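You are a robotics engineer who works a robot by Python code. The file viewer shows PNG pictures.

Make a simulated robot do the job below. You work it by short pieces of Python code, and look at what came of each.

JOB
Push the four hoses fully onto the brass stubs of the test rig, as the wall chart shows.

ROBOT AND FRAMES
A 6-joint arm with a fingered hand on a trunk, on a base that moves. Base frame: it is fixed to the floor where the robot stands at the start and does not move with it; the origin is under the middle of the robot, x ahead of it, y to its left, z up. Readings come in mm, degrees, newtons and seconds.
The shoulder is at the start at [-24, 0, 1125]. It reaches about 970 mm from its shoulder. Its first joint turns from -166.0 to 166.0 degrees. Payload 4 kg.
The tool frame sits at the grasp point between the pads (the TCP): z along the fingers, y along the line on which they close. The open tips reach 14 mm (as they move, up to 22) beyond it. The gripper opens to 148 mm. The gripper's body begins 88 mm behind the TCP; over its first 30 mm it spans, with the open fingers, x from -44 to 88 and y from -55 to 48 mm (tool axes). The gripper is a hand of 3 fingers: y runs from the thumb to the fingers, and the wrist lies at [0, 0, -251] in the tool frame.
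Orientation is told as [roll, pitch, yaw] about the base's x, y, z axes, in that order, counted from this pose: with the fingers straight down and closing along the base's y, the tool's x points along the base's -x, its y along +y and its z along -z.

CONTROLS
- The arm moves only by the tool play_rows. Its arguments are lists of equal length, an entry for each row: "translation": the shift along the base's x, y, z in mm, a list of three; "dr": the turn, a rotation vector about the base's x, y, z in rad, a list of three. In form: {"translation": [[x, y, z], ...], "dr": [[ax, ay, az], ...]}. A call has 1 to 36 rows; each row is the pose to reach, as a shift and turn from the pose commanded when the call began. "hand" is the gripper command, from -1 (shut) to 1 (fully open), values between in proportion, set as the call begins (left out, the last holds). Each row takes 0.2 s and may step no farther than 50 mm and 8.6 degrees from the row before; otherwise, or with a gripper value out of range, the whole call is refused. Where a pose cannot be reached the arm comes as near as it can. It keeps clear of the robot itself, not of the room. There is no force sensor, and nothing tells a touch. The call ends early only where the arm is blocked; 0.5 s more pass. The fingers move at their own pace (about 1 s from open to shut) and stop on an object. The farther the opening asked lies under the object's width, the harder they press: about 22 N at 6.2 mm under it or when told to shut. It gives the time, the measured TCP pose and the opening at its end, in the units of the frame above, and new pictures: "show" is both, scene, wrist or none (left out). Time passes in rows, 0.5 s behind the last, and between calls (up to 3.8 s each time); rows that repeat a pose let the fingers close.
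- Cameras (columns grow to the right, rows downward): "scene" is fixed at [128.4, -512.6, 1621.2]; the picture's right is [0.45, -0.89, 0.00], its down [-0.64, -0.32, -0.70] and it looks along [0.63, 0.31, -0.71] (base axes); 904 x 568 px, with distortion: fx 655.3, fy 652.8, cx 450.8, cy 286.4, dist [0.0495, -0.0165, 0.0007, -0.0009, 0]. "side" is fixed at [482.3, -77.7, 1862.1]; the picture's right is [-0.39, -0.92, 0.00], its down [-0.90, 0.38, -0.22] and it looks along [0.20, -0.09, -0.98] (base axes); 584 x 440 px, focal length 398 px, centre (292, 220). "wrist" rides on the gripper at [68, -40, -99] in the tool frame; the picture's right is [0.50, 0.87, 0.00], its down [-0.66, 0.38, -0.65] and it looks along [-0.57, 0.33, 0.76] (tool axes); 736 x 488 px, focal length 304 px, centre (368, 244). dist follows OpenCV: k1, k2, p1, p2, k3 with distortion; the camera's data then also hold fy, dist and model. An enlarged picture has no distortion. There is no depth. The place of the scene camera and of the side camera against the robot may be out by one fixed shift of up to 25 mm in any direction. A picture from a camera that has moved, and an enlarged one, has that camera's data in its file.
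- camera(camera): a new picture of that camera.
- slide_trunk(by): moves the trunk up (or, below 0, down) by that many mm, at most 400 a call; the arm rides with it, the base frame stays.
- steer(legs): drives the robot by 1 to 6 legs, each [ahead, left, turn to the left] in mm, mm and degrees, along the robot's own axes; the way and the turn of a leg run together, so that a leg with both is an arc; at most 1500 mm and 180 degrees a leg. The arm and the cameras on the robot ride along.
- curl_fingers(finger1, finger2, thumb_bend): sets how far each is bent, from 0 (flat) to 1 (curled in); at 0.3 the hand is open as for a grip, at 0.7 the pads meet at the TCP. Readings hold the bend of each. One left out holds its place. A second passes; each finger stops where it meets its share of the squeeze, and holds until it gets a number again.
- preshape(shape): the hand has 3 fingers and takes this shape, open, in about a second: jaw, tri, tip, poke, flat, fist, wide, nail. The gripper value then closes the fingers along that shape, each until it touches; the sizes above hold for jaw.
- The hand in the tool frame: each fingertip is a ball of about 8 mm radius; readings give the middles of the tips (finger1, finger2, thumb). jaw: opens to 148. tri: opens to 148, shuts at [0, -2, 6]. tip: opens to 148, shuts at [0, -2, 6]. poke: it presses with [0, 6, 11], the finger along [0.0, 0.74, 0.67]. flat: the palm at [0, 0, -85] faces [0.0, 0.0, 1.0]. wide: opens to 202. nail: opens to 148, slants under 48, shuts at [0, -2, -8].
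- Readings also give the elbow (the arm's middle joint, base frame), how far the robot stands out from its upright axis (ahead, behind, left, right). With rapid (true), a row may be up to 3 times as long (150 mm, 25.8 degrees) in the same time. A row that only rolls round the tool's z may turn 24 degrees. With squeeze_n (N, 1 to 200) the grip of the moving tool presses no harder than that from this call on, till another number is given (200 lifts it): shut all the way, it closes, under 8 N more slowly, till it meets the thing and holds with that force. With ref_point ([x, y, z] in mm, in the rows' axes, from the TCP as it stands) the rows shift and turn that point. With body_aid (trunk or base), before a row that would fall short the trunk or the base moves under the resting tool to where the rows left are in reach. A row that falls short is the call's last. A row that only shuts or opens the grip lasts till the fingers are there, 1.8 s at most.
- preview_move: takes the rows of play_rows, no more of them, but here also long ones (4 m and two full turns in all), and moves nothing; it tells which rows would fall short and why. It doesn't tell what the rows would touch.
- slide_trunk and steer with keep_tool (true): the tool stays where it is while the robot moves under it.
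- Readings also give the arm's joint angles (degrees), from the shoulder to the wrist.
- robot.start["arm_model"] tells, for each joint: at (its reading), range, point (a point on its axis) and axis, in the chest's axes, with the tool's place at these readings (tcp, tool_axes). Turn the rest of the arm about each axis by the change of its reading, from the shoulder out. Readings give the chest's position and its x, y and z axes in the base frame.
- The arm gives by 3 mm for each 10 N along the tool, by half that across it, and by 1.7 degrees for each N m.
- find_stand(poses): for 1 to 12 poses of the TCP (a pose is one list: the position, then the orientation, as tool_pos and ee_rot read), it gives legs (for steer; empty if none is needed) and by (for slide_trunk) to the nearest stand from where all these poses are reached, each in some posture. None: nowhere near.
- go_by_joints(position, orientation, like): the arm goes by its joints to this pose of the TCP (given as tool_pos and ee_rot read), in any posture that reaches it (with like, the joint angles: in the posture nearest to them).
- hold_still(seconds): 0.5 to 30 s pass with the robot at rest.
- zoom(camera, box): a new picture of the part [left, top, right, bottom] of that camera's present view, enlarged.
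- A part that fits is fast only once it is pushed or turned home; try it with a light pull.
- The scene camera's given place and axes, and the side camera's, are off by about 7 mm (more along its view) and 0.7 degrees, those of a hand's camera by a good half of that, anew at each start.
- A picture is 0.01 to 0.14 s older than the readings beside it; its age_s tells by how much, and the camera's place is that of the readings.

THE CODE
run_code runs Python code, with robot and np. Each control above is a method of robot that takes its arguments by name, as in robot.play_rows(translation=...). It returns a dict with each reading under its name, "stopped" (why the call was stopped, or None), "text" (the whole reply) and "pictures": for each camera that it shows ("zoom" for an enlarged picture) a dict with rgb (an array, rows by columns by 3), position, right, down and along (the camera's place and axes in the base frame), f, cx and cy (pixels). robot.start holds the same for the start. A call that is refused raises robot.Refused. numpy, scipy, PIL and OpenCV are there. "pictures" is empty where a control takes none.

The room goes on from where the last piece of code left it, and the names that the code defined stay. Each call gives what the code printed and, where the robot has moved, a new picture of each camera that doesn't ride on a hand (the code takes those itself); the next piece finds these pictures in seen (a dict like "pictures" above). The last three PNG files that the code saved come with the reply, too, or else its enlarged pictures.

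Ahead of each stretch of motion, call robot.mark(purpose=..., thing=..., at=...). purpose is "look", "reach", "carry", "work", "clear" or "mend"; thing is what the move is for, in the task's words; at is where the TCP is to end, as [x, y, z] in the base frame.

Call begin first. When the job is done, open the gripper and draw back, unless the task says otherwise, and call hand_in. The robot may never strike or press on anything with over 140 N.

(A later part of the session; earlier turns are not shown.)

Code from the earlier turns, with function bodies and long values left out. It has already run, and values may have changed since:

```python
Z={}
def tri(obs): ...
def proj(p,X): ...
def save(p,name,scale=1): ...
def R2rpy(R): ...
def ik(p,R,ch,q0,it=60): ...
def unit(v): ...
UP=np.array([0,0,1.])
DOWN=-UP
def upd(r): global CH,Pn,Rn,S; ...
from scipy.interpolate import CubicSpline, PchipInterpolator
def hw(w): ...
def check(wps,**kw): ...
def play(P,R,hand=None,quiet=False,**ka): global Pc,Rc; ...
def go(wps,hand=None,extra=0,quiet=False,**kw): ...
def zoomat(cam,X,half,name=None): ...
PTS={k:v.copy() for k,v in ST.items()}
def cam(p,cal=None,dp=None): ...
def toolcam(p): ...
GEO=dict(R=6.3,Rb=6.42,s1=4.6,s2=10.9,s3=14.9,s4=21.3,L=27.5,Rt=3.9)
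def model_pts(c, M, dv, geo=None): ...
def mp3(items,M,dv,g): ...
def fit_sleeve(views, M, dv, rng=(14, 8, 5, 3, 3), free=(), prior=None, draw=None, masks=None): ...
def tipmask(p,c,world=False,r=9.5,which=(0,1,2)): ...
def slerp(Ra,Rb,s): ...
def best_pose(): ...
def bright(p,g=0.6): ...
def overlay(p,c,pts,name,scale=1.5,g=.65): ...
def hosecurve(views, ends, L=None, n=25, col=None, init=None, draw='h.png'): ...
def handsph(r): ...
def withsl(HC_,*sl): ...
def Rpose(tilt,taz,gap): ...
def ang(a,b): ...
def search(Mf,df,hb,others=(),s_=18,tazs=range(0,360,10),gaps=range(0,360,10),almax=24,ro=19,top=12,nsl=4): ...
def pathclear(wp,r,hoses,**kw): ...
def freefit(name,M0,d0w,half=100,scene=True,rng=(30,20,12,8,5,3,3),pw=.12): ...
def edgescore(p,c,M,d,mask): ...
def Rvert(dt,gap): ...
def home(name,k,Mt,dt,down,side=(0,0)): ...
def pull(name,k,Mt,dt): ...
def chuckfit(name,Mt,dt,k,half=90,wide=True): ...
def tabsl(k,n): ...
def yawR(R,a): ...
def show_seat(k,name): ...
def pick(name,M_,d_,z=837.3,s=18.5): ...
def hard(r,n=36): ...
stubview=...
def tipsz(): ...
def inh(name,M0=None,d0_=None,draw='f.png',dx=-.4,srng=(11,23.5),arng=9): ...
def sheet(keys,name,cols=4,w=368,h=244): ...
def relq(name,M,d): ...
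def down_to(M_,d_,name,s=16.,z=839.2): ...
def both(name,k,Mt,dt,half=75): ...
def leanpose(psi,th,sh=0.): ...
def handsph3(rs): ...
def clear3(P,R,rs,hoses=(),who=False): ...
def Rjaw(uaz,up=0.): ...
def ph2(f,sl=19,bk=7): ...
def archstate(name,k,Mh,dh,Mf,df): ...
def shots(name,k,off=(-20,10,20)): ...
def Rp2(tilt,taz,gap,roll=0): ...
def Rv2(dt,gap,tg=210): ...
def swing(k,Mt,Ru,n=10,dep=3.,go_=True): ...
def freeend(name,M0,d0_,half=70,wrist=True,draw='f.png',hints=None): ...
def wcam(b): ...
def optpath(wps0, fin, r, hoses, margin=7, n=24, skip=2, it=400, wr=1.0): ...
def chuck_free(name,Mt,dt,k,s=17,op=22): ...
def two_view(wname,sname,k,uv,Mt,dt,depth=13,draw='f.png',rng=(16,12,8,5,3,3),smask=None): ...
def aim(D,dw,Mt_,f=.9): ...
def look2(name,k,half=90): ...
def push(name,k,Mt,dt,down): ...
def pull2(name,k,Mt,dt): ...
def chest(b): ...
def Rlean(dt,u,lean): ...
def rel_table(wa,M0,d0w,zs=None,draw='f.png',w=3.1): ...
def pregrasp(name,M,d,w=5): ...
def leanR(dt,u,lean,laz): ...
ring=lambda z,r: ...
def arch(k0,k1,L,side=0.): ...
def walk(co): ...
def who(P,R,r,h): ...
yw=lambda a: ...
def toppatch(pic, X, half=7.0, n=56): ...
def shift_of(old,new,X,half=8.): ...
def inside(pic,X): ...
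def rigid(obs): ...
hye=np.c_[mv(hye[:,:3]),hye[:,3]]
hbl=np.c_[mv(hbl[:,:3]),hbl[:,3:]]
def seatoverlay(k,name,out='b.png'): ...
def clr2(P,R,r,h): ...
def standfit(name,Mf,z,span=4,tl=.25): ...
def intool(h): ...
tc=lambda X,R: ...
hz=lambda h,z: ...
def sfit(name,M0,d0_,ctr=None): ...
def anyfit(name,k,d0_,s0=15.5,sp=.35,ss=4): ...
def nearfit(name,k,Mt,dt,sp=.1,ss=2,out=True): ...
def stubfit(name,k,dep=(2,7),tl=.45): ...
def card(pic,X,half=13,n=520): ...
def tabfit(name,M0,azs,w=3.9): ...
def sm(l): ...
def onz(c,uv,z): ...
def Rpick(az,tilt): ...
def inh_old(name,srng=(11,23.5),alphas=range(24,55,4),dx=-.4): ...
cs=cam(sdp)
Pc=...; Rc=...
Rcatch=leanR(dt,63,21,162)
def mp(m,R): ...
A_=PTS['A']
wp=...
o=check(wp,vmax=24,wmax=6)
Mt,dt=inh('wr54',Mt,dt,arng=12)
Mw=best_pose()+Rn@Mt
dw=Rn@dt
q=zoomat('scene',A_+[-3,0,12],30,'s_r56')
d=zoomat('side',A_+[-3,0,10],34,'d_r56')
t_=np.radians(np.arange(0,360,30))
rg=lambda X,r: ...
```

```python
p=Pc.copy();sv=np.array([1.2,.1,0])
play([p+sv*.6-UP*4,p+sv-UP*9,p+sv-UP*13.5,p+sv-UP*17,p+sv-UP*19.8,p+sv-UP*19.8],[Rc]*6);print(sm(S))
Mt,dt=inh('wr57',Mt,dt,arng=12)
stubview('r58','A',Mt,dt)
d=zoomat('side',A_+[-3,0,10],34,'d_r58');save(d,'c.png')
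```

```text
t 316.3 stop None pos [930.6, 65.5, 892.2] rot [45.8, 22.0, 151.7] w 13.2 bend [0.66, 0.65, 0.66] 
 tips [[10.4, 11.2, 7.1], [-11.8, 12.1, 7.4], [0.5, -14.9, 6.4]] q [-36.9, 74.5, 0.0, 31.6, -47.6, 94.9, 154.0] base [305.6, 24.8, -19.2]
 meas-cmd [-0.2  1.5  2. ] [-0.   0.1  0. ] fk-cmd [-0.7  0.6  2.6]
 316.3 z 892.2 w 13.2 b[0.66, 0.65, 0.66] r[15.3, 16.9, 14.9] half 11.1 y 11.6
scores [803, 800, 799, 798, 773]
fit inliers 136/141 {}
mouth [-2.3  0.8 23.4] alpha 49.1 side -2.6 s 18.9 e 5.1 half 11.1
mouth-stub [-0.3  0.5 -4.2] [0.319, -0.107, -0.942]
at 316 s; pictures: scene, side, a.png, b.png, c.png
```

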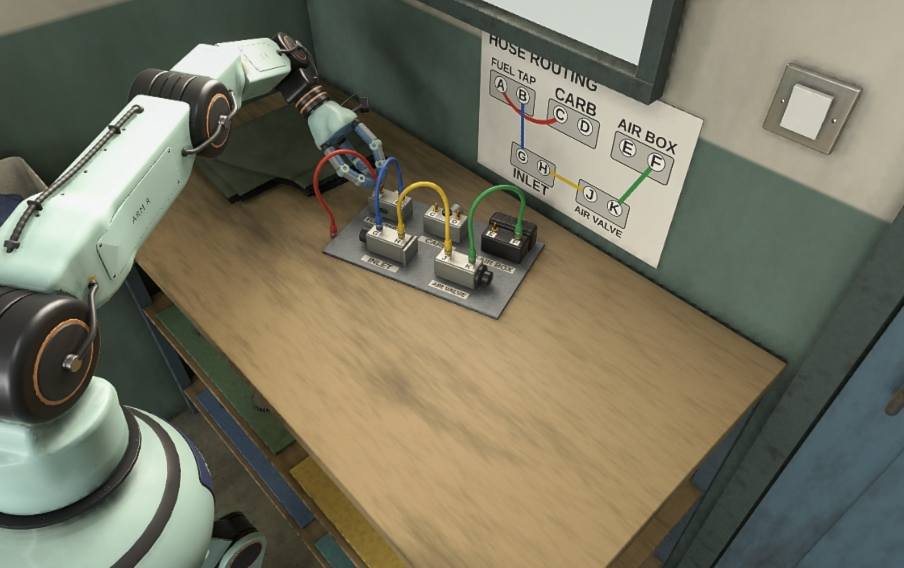

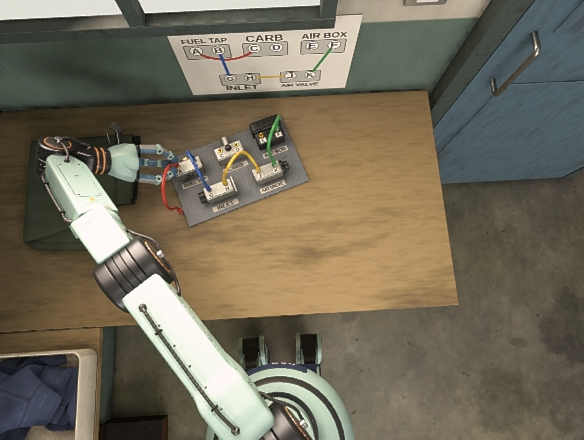

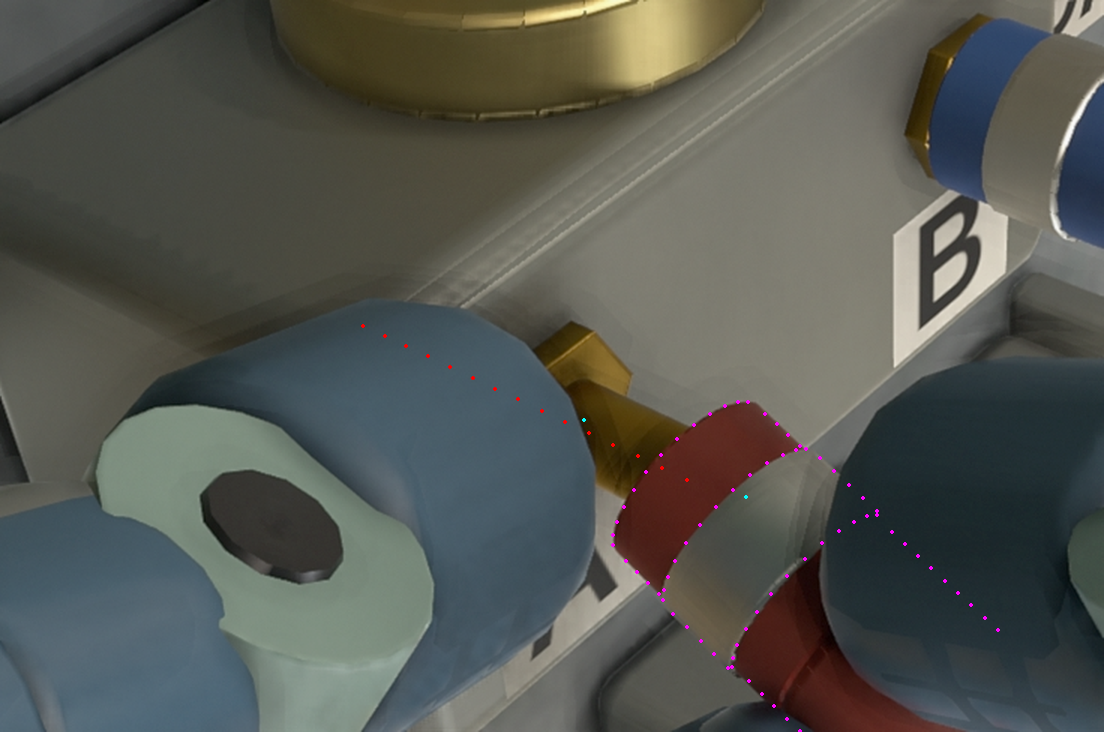

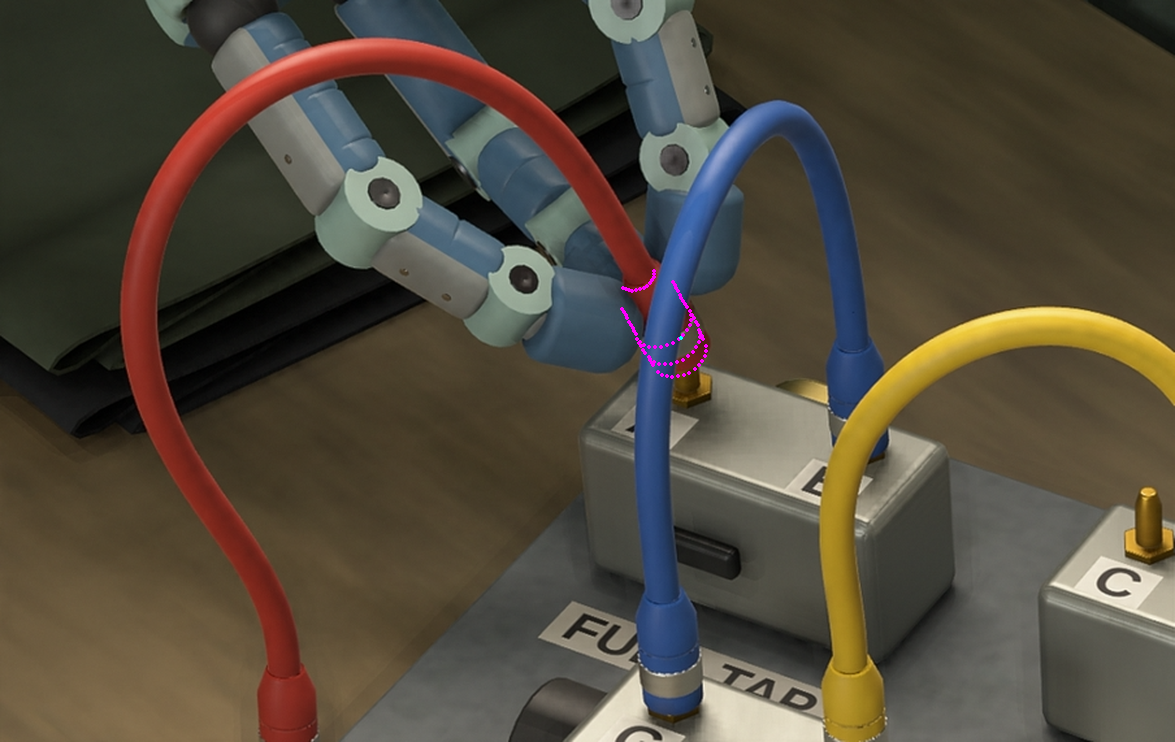

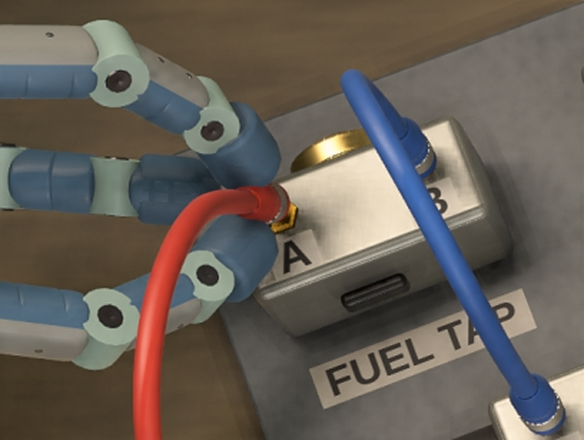

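```python
X=A_+[-60,35,10]
q=zoomat('scene',X,105,'s_r59');d=zoomat('side',X,85,'d_r59');save(q,'a.png');save(d,'b.png',1.5) if False else save(d,'b.png')
print(Rn.round(2).tolist());H_,nf=handsph(14);Xs=H_[:,:3]@Rn.T+best_pose()-A_
print('f1',Xs[:7].round(0).tolist());print('f2',Xs[10:17].round(0).tolist());print('th',Xs[20:27].round(0).tolist());print((np.array(S['fingertips'])@Rn.T+best_pose()-A_).round(0))
```

```text
[[0.82, -0.57, -0.11], [-0.44, -0.49, -0.76], [0.37, 0.66, -0.65]]
f1 [[10.0, 4.0, 17.0], [14.0, 6.0, 28.0], [19.0, 8.0, 39.0], [22.0, 12.0, 49.0], [25.0, 17.0, 59.0], [29.0, 22.0, 69.0], [29.0, 31.0, 75.0]]
f2 [[-10.0, 15.0, 8.0], [-17.0, 23.0, 13.0], [-24.0, 31.0, 19.0], [-28.0, 39.0, 26.0], [-32.0, 48.0, 33.0], [-36.0, 56.0, 39.0], [-33.0, 65.0, 47.0]]
th [[12.0, 20.0, -2.0], [17.0, 31.0, -1.0], [23.0, 41.0, -1.0], [27.0, 52.0, 2.0], [31.0, 62.0, 6.0], [35.0, 72.0, 9.0], [36.0, 80.0, 17.0]]
[[  6.   2.  18.]
 [-13.  11.  10.]
 [ 13.  20.  -3.]]
at 316 s; pictures: a.png, b.png
```

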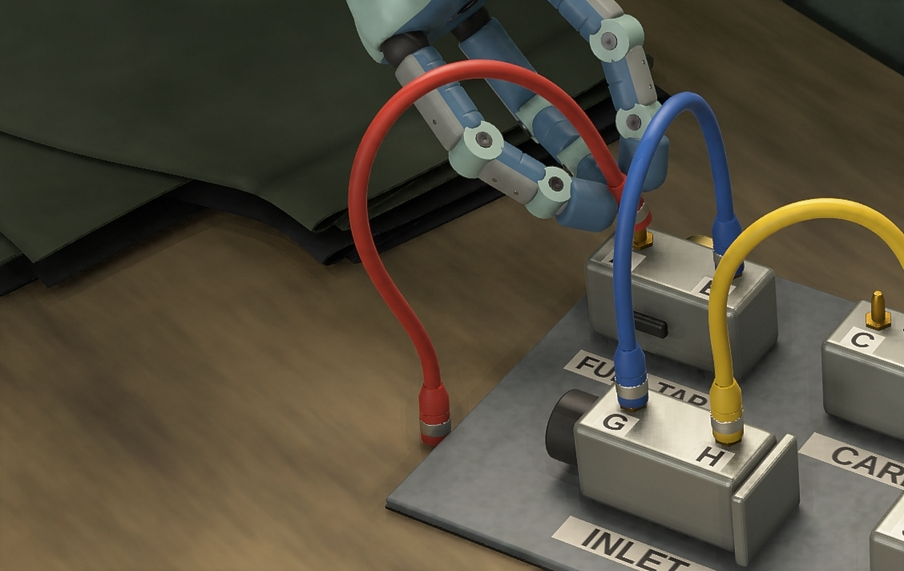

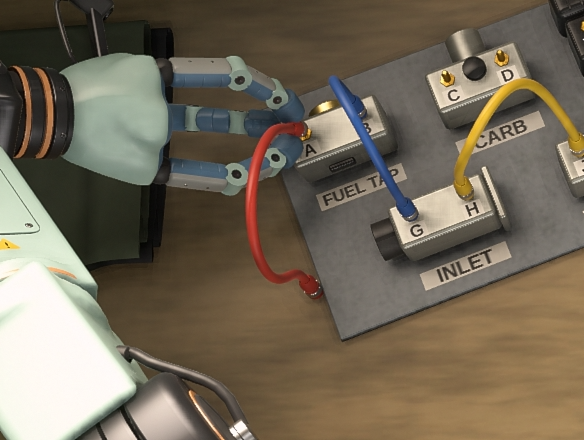

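```python
cq,cd=cam(q),cam(d)
mf,e1=tri([(cq,(436,436)),(cd,(315,293))]);tf,e2=tri([(cq,(432,386)),(cd,(306,279))]);print(mf,e1,tf,e2)
Mf,df=fit_sleeve([(q,cq),(d,cd)],mf,mf-tf,rng=(14,8,5,3,3),draw='f.png');print(Mf,df.round(2).tolist())
Mh=best_pose()+Rn@Mt;dh=Rn@dt;th=Mh-27*dh;tf=Mf-27*df;o_=unit((tf-th)*[1,1,0])
init=np.array([th-dh*10,th-dh*40,th+o_*50+UP*55,th+o_*100+UP*40,th+o_*115-UP*0,tf-df*45,tf-df*10])
hh=hosecurve([(cq,[(608,165),(585,125),(555,95),(515,75),(475,69),(435,79),(395,107),(367,150),(358,200),(365,252),(390,297),(418,335),(430,365)]),(cd,[(285,128),(272,131),(261,150),(254,185),(253,220),(259,255),(272,276),(288,278),(300,275)])],(th,dh,tf,df),L=288,init=init);print(np.c_[(hh-A_).round(0),np.degrees(np.arctan2(*(hh-A_).T[[1,0]]))%360][::2])
```

```text
[822.8  88.2 821.5] [0.4, 0.4] [826.2  87.4 847. ] [0.7, 0.7]
fit inliers 147/164 {}
[822.6  87.6 821.4] [-0.12, -0.0, -0.99]
len 290 cost 3.7
[[  -9.     3.    21.   159. ]
 [ -13.     5.    37.   159.3]
 [ -21.     8.    57.   158.8]
 [ -34.    13.    79.   159.6]
 [ -53.    19.    97.   160.3]
 [ -73.    26.   107.   160.4]
 [ -92.    34.   106.   159.8]
 [-107.    40.    96.   159.3]
 [-116.    44.    79.   159.1]
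 [-119.    46.    59.   159.1]
 [-118.    45.    39.   159.1]
 [-114.    44.    23.   159.1]
 [-108.    42.     9.   158.9]
 [-103.    40.    -6.   158.5]
 [-100.    40.   -21.   158.2]]
at 316 s; pictures: f.png
```

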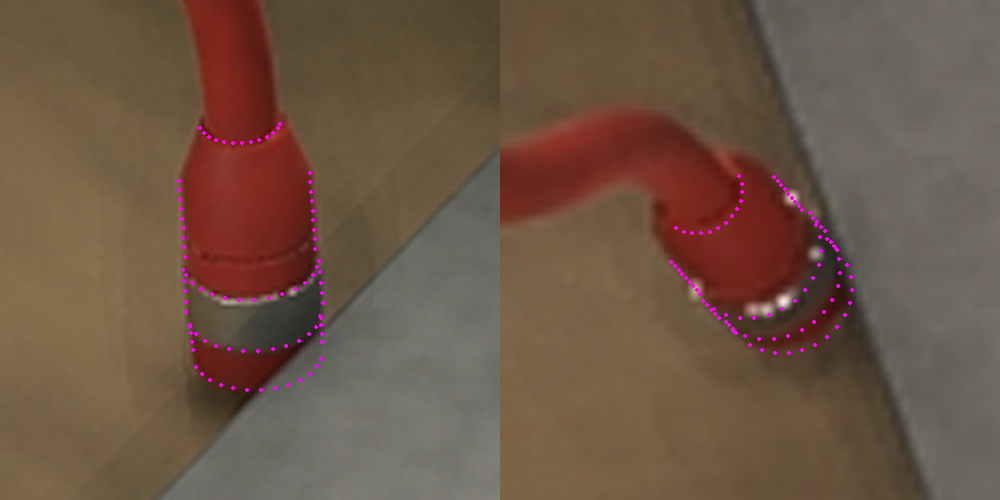

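```python
robot.mark(purpose='reach',thing='red hose end on stub A',at=[915,52,897])
p=Pc.copy()
play([p+[0,1,-.7],p+[0,5,-2],p+[1,12,-2.5],p+[2,20,-1],p+[3,25,2]],[Rc]*5,hand=hw(26));print(sm(S))
X=A_+[-60,35,10]
q=zoomat('scene',X,105,'s_r60');d=zoomat('side',X,85,'d_r60');save(q,'a.png');save(d,'b.png')
w=zoomat('wrist',A_+[-8,3,5],100,'wr60');save(bright(w,.8),'c.png')
```

```text
t 317.7 stop None pos [931.9, 87.8, 892.6] rot [45.6, 22.0, 151.8] w 25.9 bend [0.63, 0.63, 0.63] 
 tips [[18.2, 11.1, 6.1], [-18.1, 10.6, 6.3], [0.4, -22.7, 6.3]] q [-38.6, 82.8, 0.0, 14.0, -48.0, 102.1, 148.2] base [305.6, 24.8, -19.2]
 meas-cmd [-1.9 -1.2  0.4] [ 0.1 -0.   0.2] fk-cmd [ 0.5 -0.4  2.1]
 317.7 z 892.6 w 25.9 b[0.63, 0.63, 0.63] r[21.3, 21.0, 22.7] half 18.1 y 10.8
at 318 s; pictures: scene, side, a.png, b.png, c.png
```

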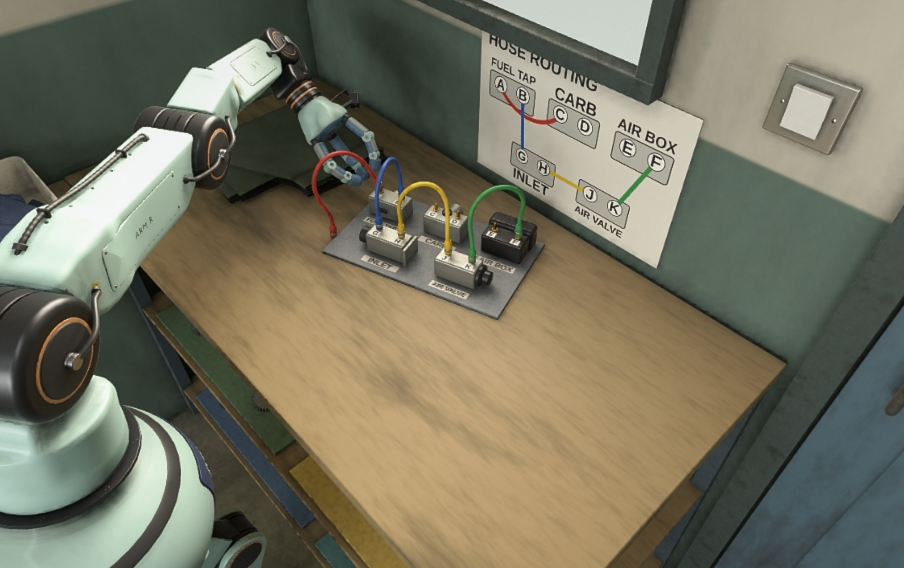

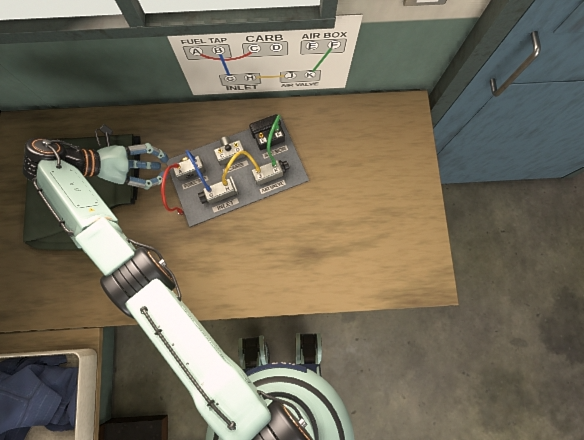

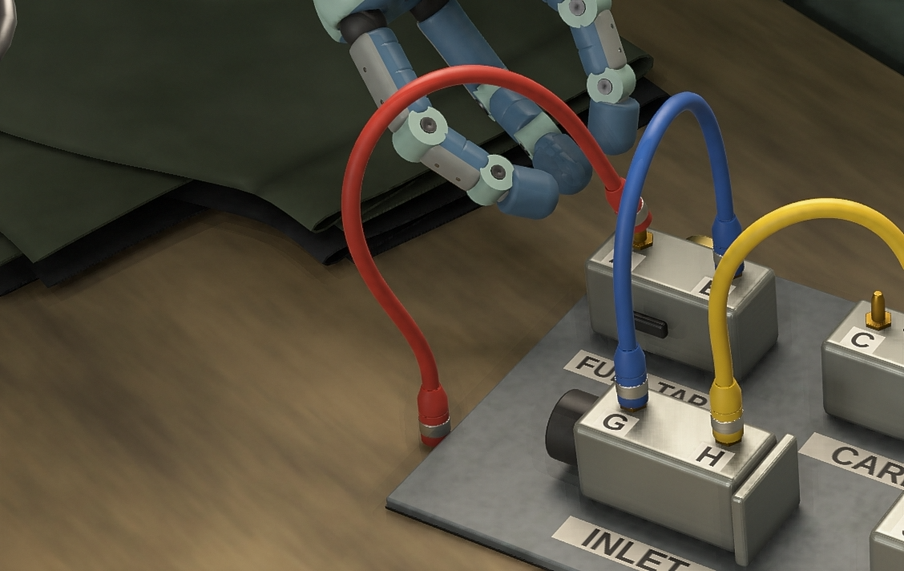

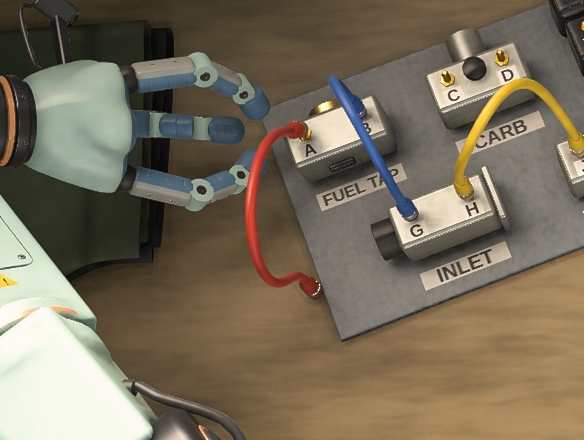

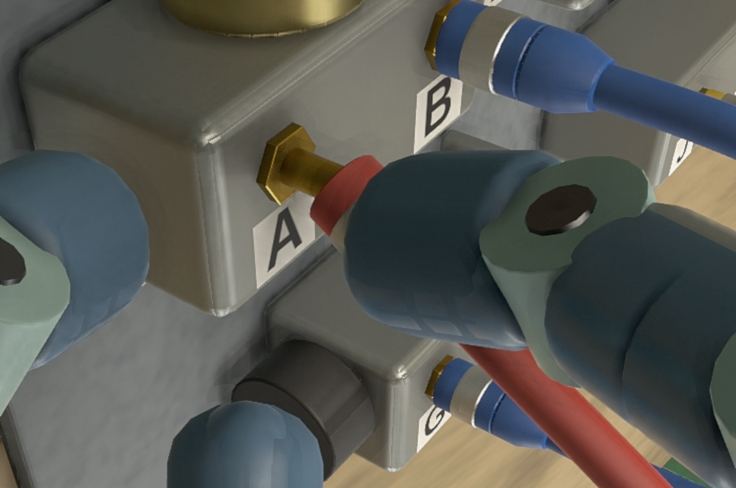

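```python
cq,cd=cam(q),cam(d)
qs=zoomat('scene',A_+[-4,2,8],36,'s_r60s');ds=zoomat('side',A_+[-4,2,8],34,'d_r60s');w=Z['wr60']
cw=dict(toolcam(w));P_=best_pose();cw['position']=P_+Rn@cw['position']
for a_ in('right','down','along'):cw[a_]=Rn@cw[a_]
def bluemask(c,pad=5.5):
    B=PchipInterpolator(np.arange(len(hbl[:30])),hbl[:30,:3])(np.linspace(0,29,200));uvb=proj(c,B);ppm=c['f']/((B[0]-c['position'])@c['along'])
    return lambda uv:np.linalg.norm(uv[:,None]-uvb[None],axis=2).min(1)<pad*ppm
Mh,dh=fit_sleeve([(qs,cam(qs)),(ds,cam(ds)),(bright(w),cw)],A_+[0,0,-4],unit([.37,-.17,-.91]),rng=(14,8,5,3,3),masks=[bluemask(cam(qs)),None,tipmask(w,toolcam(w),which=(0,),r=10)],draw='f.png')
print(Mh-A_,dh.round(3).tolist(),ang(dh,DOWN),np.degrees(np.arctan2(-dh[1],-dh[0])))
Mf,df=fit_sleeve([(q,cq),(d,cd)],Mf,df,rng=(14,8,5,3,3),draw='g.png');print(Mf,df.round(2).tolist())
th=Mh-27*dh;tf=Mf-27*df
hh=hosecurve([(cq,[(605,168),(583,133),(552,100),(515,80),(472,73),(430,85),(390,112),(362,155),(351,205),(357,252),(382,294),(412,332),(427,365)]),(cd,[(283,129),(270,135),(259,155),(253,190),(252,225),(257,260),(268,281),(285,280),(298,276)])],(th,dh,tf,df),L=288,init=init);print(np.c_[(hh-A_).round(0),np.degrees(np.arctan2(*(hh-A_).T[[1,0]]))%360][::3])
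```

```text
fit inliers 97/134 {}
[ 0.9 -0.  -3.7] [0.384, -0.126, -0.915] 23.850855758590022 161.87096231080196
fit inliers 140/162 {}
[823.1  88.2 820.6] [-0.09, -0.01, -1.0]
len 289 cost 3.1
[[  -9.     3.    21.   160.4]
 [ -17.     7.    45.   156.3]
 [ -33.    14.    75.   157.2]
 [ -60.    23.   100.   159.5]
 [ -89.    34.   105.   159.4]
 [-111.    44.    89.   158.4]
 [-120.    49.    61.   157.6]
 [-118.    49.    33.   157.5]
 [-110.    44.    12.   158. ]
 [-102.    41.   -13.   158. ]]
at 318 s; pictures: f.png, g.png
```

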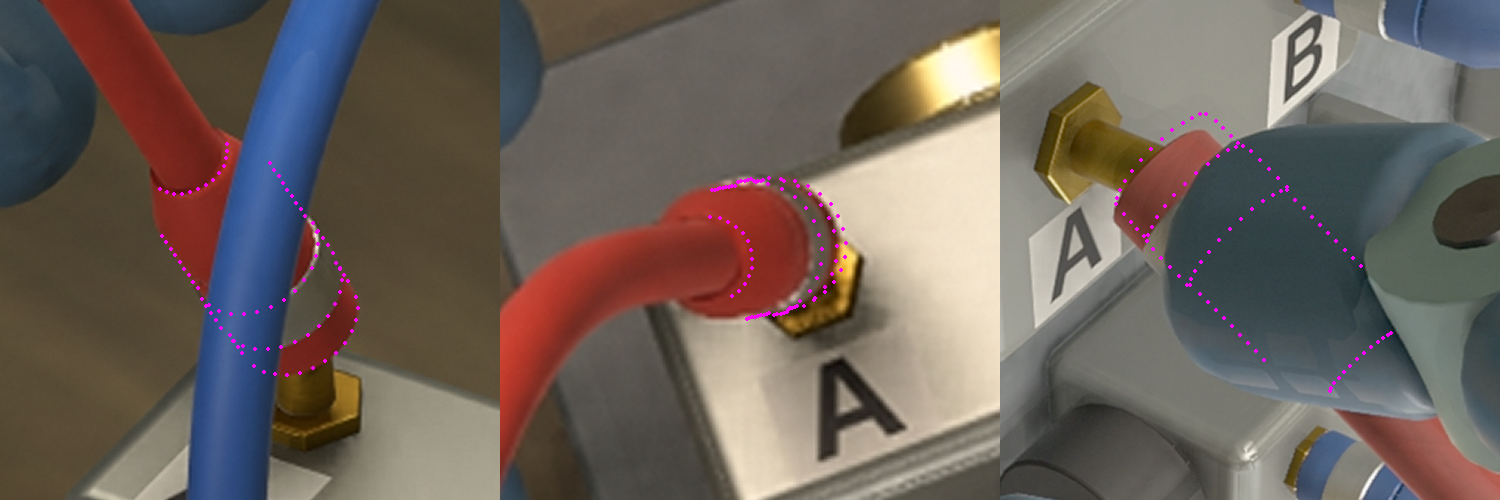

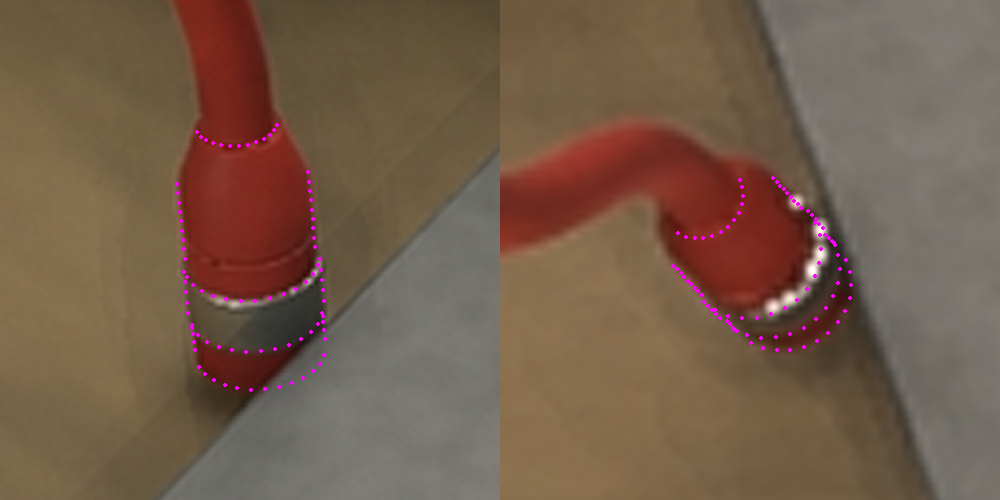

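```python
hR=withsl(PchipInterpolator(np.arange(len(hh)),hh)(np.linspace(0,len(hh)-1,60)),(Mf,df),(Mh,dh))
search(Mh,dh,hR,others=[hbl],s_=19,tazs=range(90,220,10),gaps=range(255,305,5),almax=18,ro=20,top=14)
for tilt,taz,gap in((14,150,275),(18,150,275),(10,150,275)):
    R=Rpose(tilt,taz,gap);P=tc(Mh-19*dh,R);print(tilt,np.round(clr2(P,R,20,hR),1),np.round(clr2(P,R,20,hbl),1),ik(P,R,CH,[-20,46,0,72,-20,45,100])[0].round(0))
```

```text
(2.0, 10, 160, 290, 14, [11.0, 1.7, 6.0], [7.3, 1.3, 7.6])
(2.0, 10, 180, 270, 15, [10.1, 2.0, 15.6], [7.0, 1.4, 16.3])
(1.9, 10, 140, 295, 15, [10.7, 2.3, 5.9], [7.0, 1.4, 8.8])
(1.9, 10, 150, 290, 14, [10.9, 1.3, 7.3], [7.2, 1.3, 9.6])
(1.9, 10, 150, 295, 14, [10.9, 2.1, 4.9], [7.2, 1.4, 7.6])
(1.9, 10, 170, 285, 14, [10.9, 1.9, 7.0], [7.3, 1.3, 8.3])
(1.9, 10, 180, 265, 15, [10.0, 2.2, 16.5], [6.9, 1.3, 16.6])
(1.9, 10, 180, 275, 15, [10.3, 2.1, 12.2], [7.1, 1.3, 12.7])
(1.8, 10, 140, 290, 15, [10.7, 1.8, 8.2], [7.1, 1.3, 10.7])
(1.8, 10, 140, 300, 15, [10.6, 3.2, 4.1], [6.9, 1.3, 5.6])
(1.8, 10, 150, 300, 14, [10.9, 2.4, 3.5], [7.1, 1.2, 5.1])
(1.8, 10, 160, 270, 14, [10.4, 1.4, 19.4], [7.2, 1.2, 20.1])
(1.8, 10, 160, 295, 14, [11.1, 2.4, 3.7], [7.3, 1.2, 5.6])
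(1.8, 10, 170, 265, 14, [10.2, 1.9, 17.2], [7.1, 1.2, 17.5])
14 [ 5.1 -3.8 77.1] [ 19.9  35.5 113.7] [-24.  41.   0.  84. -18.  37. 104.]
18 [ 5.2 -7.1 73.5] [ 22.4  36.8 114.2] [-25.  40.   0.  88. -25.  33. 112.]
10 [ 4.9  1.5 80.8] [ 17.5  34.7 112.4] [-23.  43.   0.  80. -13.  42.  98.]
at 318 s; pictures: none, as the robot has not moved
```

```python
Rg=Rpose(7,160,274);Pg=tc(Mh-19.5*dh,Rg);print(Pg,np.round(clr2(Pg,Rg,22,hR),1))
w0=[(A_+[32,45,38],slerp(Rc,Rg,.5)),(A_+[38,10,38],slerp(Rc,Rg,.88)),(A_+[14,1,30],Rg)]
wp=optpath(w0,[(Pg,Rg)],22,[hR,hbl],margin=7,n=30,skip=2)
print([((w[0]-A_).round(0).tolist(),R2rpy(w[1]).round(0).tolist()) for w in wp])
o=check(wp,vmax=16,wmax=6);pathclear(wp,22,[hR,hbl],vmax=8,wmax=3)
```

```text
[918.5  50.2 901.2] [ 6.6  5.5 83. ]
cost 95.69557088379732 20.903277756453267
[([37.0, 21.0, 40.0], [29.0, 7.0, 165.0]), ([32.0, 10.0, 46.0], [19.0, 3.0, 173.0]), ([5.0, -1.0, 46.0], [6.0, 7.0, -180.0]), ([-7.0, 3.0, 20.0], [3.0, 6.0, -176.0])]
rows 13 min [-38.3  42.6  14.4 -47.2  45.4  93.9   0. ] max [-21.9  82.2  77.9  -7.8 101.2 146.7   0.2] end [-21.9  43.4  77.9  -7.8  45.4  93.9   0.1] maxstep [ 2.4  5.7 10.2  5.   9.3  6.1  0.2]
[[25 27 27 26 26 26 27 28 30 31 32 33 34 35 35 35 34 33 33 33 33 32 27 21 15 11]
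 [19 21 18 16 16 15 16 14 12 10  9  8  8  7  7  7  7  8  7  7  7  7  7  6  6  6]
 [57 57 57 57 57 57 57 55 52 49 47 44 41 38 34 30 25 22 18 15 13 10 10 12 13 14]]
at 318 s; pictures: none, as the robot has not moved
```

```python
robot.mark(purpose='reach',thing='red hose end on stub A',at=Pg.round(0).tolist())
go(wp,vmax=13,wmax=5,extra=1);print(sm(S))
Mt,dt=freefit('r61',Mh,dh)
```

```text
t 321.1 stop None pos [919.0, 50.8, 899.9] rot [2.9, 6.5, -175.9] w 25.8 bend [0.63, 0.63, 0.63] 
 tips [[18.2, 11.1, 6.1], [-18.1, 10.6, 6.3], [0.3, -21.2, 5.8]] q [-21.9, 43.7, 0.0, 78.0, -7.7, 45.0, 93.7] base [305.6, 24.8, -19.2]
 meas-cmd [ 0.5  0.6 -1.3] [-0.1 -0.1  0.1] fk-cmd [0.8 0.9 0.7]
 321.1 z 899.9 w 25.8 b[0.63, 0.63, 0.63] r[21.3, 21.0, 21.2] half 18.1 y 10.8
fit inliers 75/87 {}
tool M [ 3.7  2.2 24.3] d [0.25, 0.12, 0.96] world [925.8  48.  877.3] [0.37, -0.14, -0.92] at tips [-1.1 -0.1  6. ] s 19.0
at 321 s; pictures: scene, side, f.png, a.png
```

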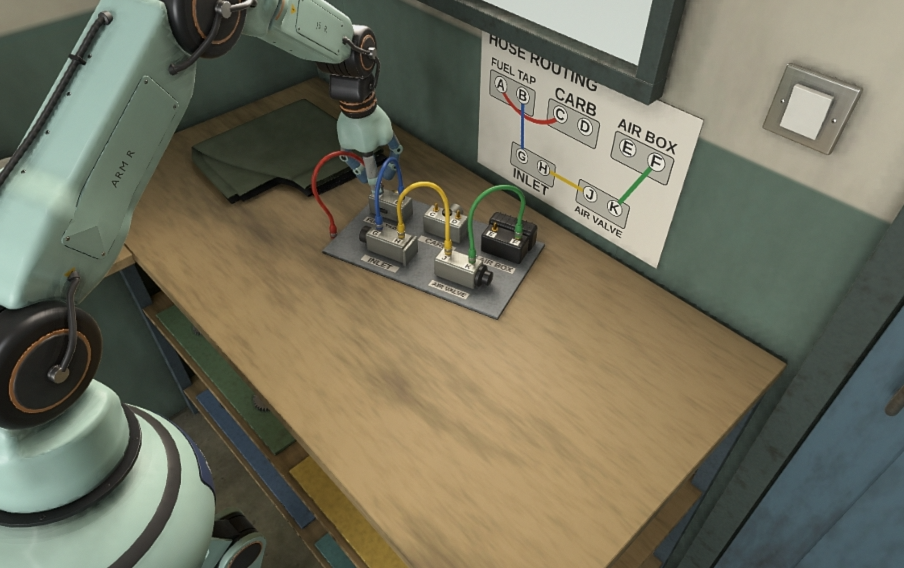

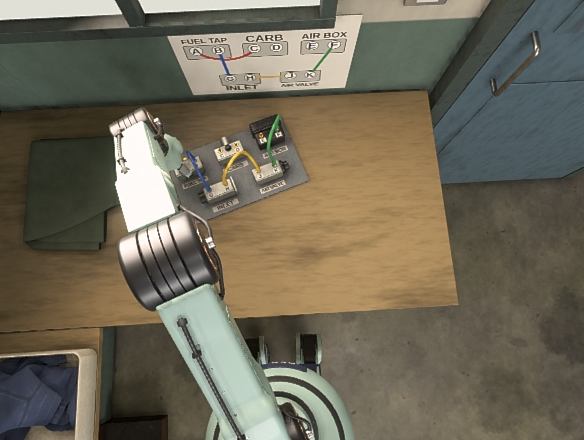

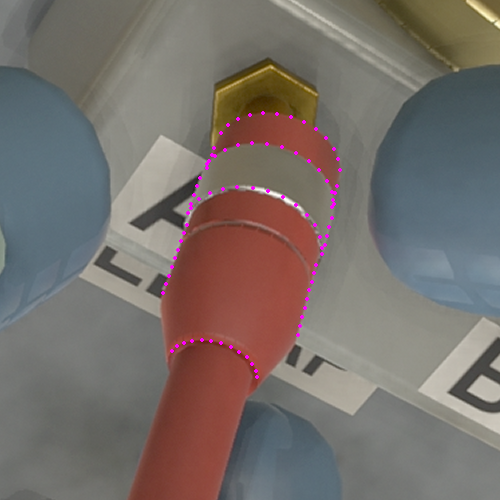

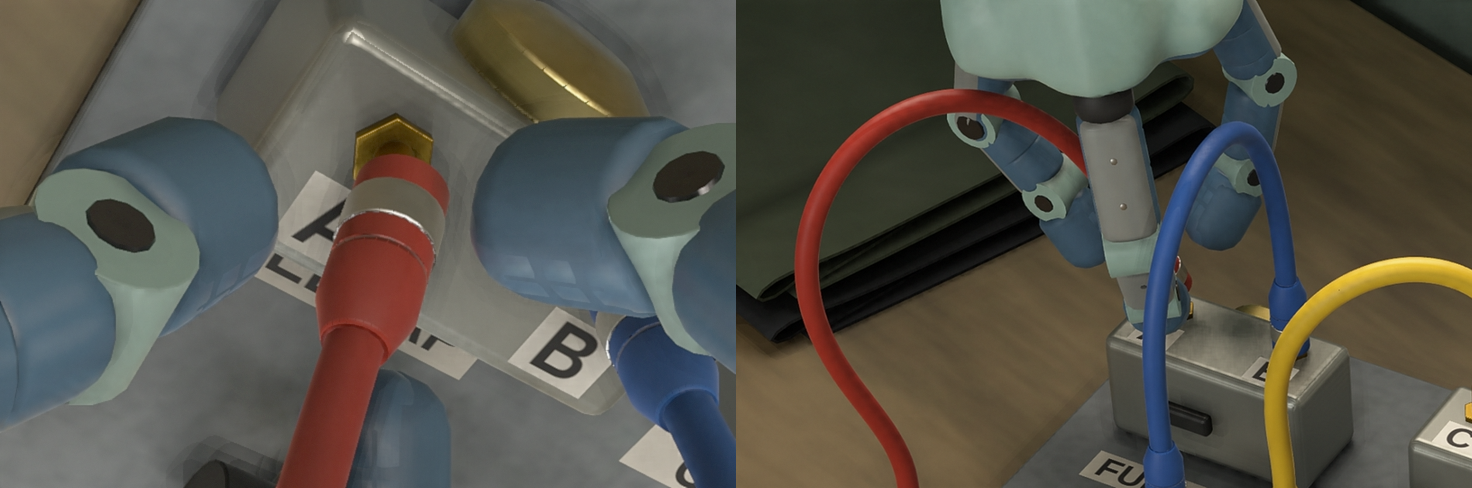

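```python
p=Pc+Rn@[-1.0,-.4,0]
play([p,p,p],[Rc]*3,hand=-1,squeeze_n=14);print(sm(S))
Mt,dt=chuckfit('r62',Mt,dt,'A')
```

```text
t 322.2 stop None pos [918.9, 50.8, 900.4] rot [2.9, 6.5, -176.0] w 5.8 bend [0.67, 0.67, 0.68] 
 tips [[11.9, 6.3, 7.4], [-10.5, 6.3, 7.7], [0.3, -12.0, 6.3]] q [-21.9, 43.7, 0.0, 78.0, -7.7, 45.1, 93.7] base [305.6, 24.8, -19.2]
 meas-cmd [ 1.5  0.3 -0.7] [-0.1 -0.1 -0. ] fk-cmd [1.4 0.4 0.8]
 322.2 z 900.4 w  5.8 b[0.67, 0.67, 0.68] r[13.5, 12.2, 12.0] half 11.2 y 6.3
scores [446, 438, 430, 430, 426]
fit inliers 38/44 {}
M [ 3.5  2.2 24.8] d [0.246, 0.068, 0.967] world dir [0.361, -0.091, -0.928] s 18.3 mouth-stub [-0.4  0.3 -4.2]
at 322 s; pictures: scene, side, f.png, a.png
```

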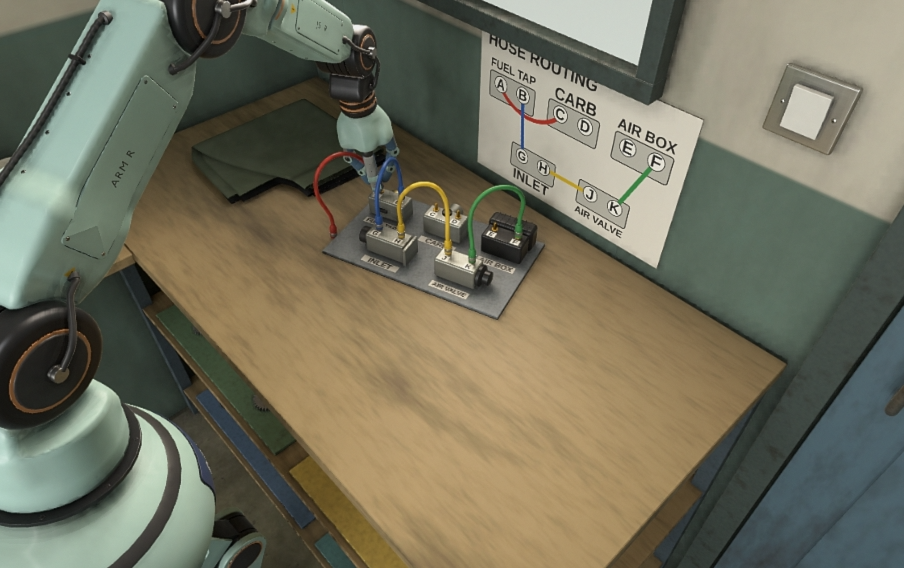

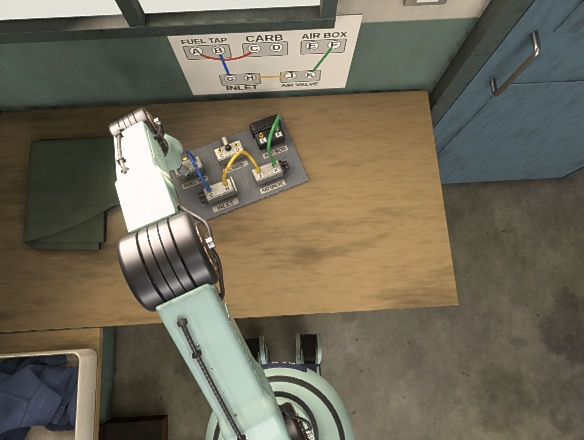

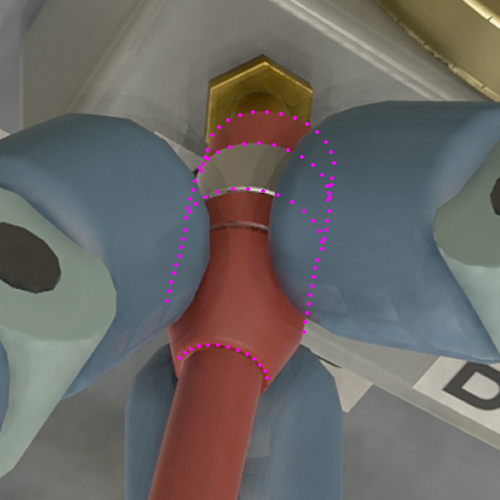

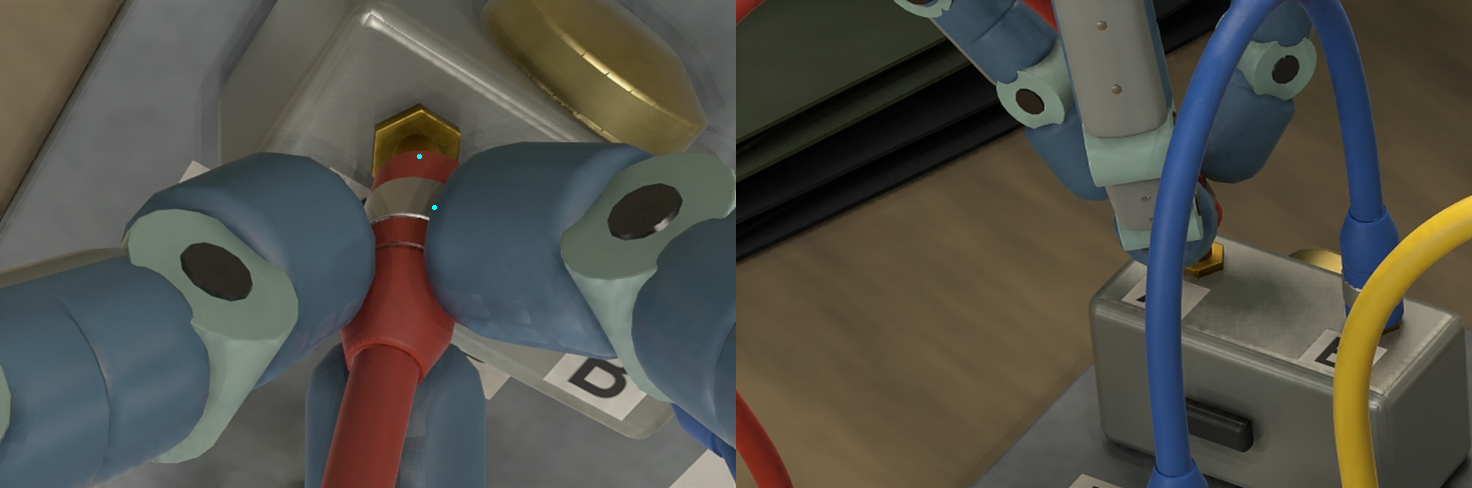

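```python
Ru=Rvert(dt,274);print(R2rpy(Ru));swing('A',Mt,Ru,n=5,dep=3.5,go_=False)
P=A_-24*UP-Ru@Mt;print(ik(P,Ru,CH,S['joint angles']))
```

```text
[  -4.   -14.2 -175. ]
[919.   50.2 901.6] [-21.  46.   0.  74.  -6.  50.  92.] 0.0 [ 6.7 14.5]
[921.5  49.7 902.1] [-21.  49.   0.  66.  -4.  59.  90.] 0.0 [ 6.5 12.6]
[924.4  49.1 902.5] [-20.  54.   0.  56.  -2.  69.  88.] 0.0 [6.4 8.3]
[926.9  48.6 902.7] [-20.  60.   0.  45.  -0.  80.  87.] 0.1 [6.4 6.9]
[928.5  48.2 902.7] [-19.  64.   0.  36.   0.  87.  86.] 0.1 [6.5 6.4]
(array([-19.4,  65.9,   0. ,  36.2,   0.4,  85.4,  85.9]), np.float64(0.009957140434935887))
at 322 s; pictures: none, as the robot has not moved
```

```python
robot.mark(purpose='work',thing='red hose onto stub A',at=(A_-12.6*UP-Ru@Mt).round(0).tolist())
swing('A',Mt,Ru,n=6,dep=3.8);print(sm(S))
Mt,dt=chuckfit('r63',Mt,dt,'A',wide=False)
```

```text
t 324.1 stop None pos [927.5, 47.4, 903.9] rot [-3.9, -14.1, -174.7] w 5.9 bend [0.68, 0.68, 0.69] 
 tips [[10.4, 6.1, 6.6], [-9.7, 5.9, 5.4], [-0.9, -11.3, 6.7]] q [-19.4, 63.8, 0.0, 36.9, 0.3, 86.6, 85.9] base [305.6, 24.8, -19.2]
 meas-cmd [-1.  -0.8  1.5] [-0.1 -0.2  0.3] fk-cmd [-0.4 -0.9  1.4]
 324.1 z 903.9 w  5.9 b[0.68, 0.68, 0.69] r[12.1, 11.4, 11.3] half 10.1 y 6.0
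scores [451, 451, 443, 442, 238]
fit inliers 41/46 {}
M [ 3.7  1.6 23.6] d [0.235, 0.056, 0.97] world dir [-0.01, 0.009, -1.0] s 17.9 mouth-stub [-0.1 -0.3 -1.1]
at 324 s; pictures: scene, side, f.png, a.png
```

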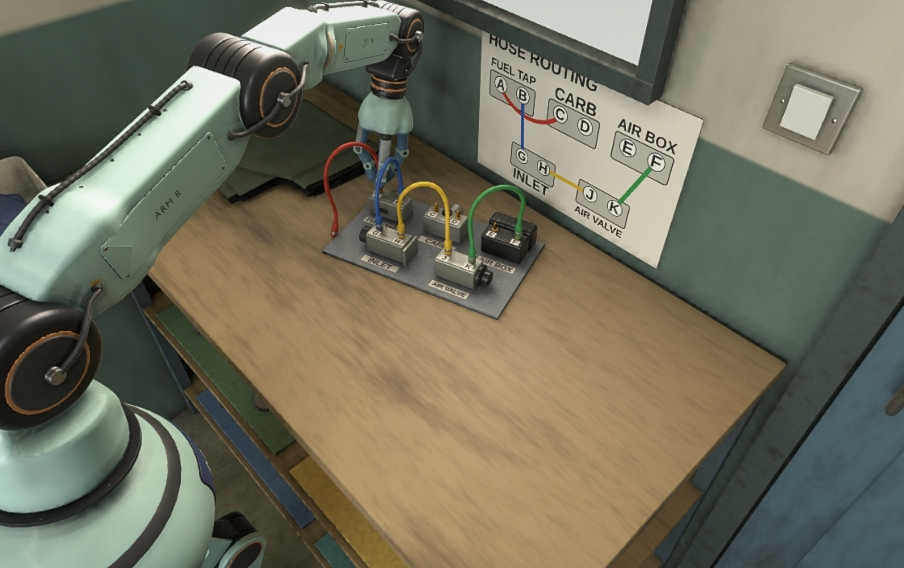

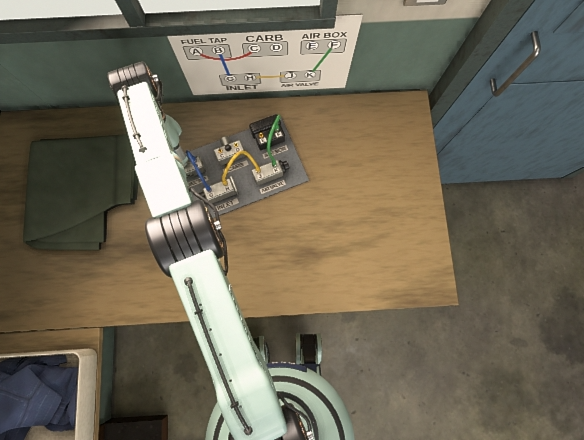

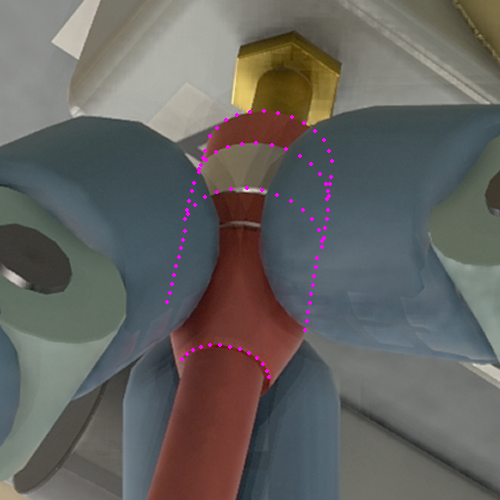

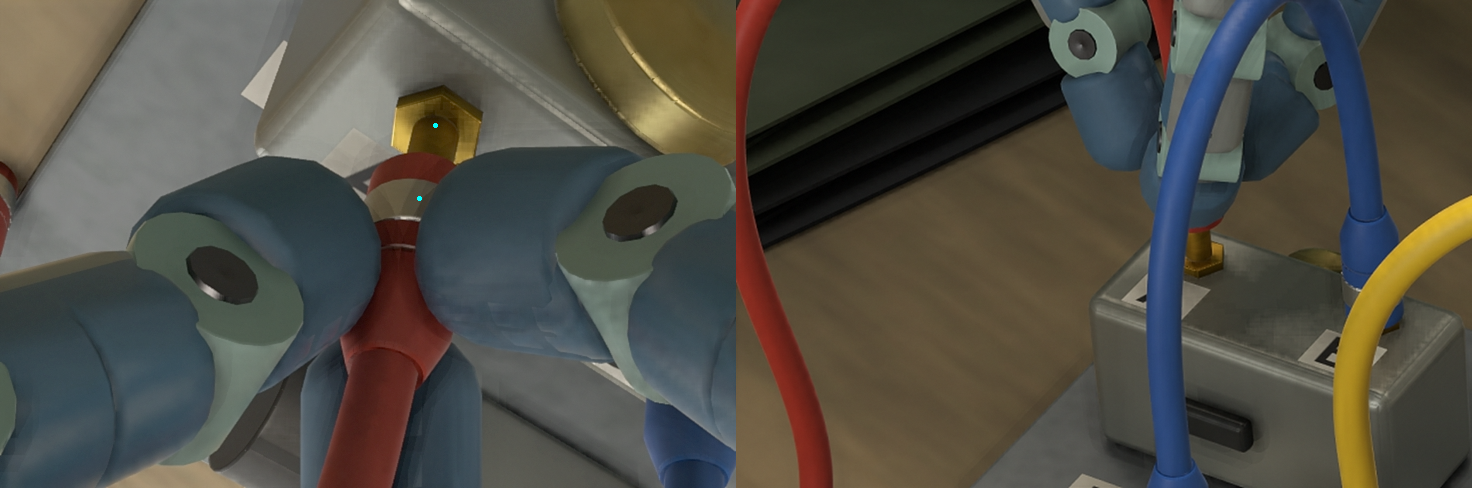

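```python
p=Pc.copy();play([p-UP*h for h in(2,4.6,7.3,10,10)],[Rc]*5,squeeze_n=200);print(sm(S))
Mt,dt=chuckfit('r64',Mt,dt,'A',wide=False)
```

```text
t 325.5 stop None pos [929.9, 48.4, 896.3] rot [-3.9, -14.2, -174.9] w 7.0 bend [0.69, 0.68, 0.68] 
 tips [[10.2, 5.3, 4.9], [-9.6, 4.8, 6.3], [0.3, -10.2, 5.9]] q [-19.5, 64.8, 0.0, 36.1, 0.2, 86.4, 86.0] base [305.6, 24.8, -19.2]
 meas-cmd [1.4 0.2 3.9] [-0.1 -0.1  0.1] fk-cmd [-0.2  0.9  3.5]
 325.5 z 896.3 w  7.0 b[0.69, 0.68, 0.68] r[11.5, 10.7, 10.2] half 9.9 y 5.0
scores [328, 305, 299, 281, 279]
fit inliers 25/36 {}
M [ 6.   1.6 23.9] d [0.212, 0.084, 0.974] world dir [-0.032, -0.02, -0.999] s 18.7 mouth-stub [ 3.2  1.3 -9.8]
at 326 s; pictures: scene, side, f.png, a.png
```

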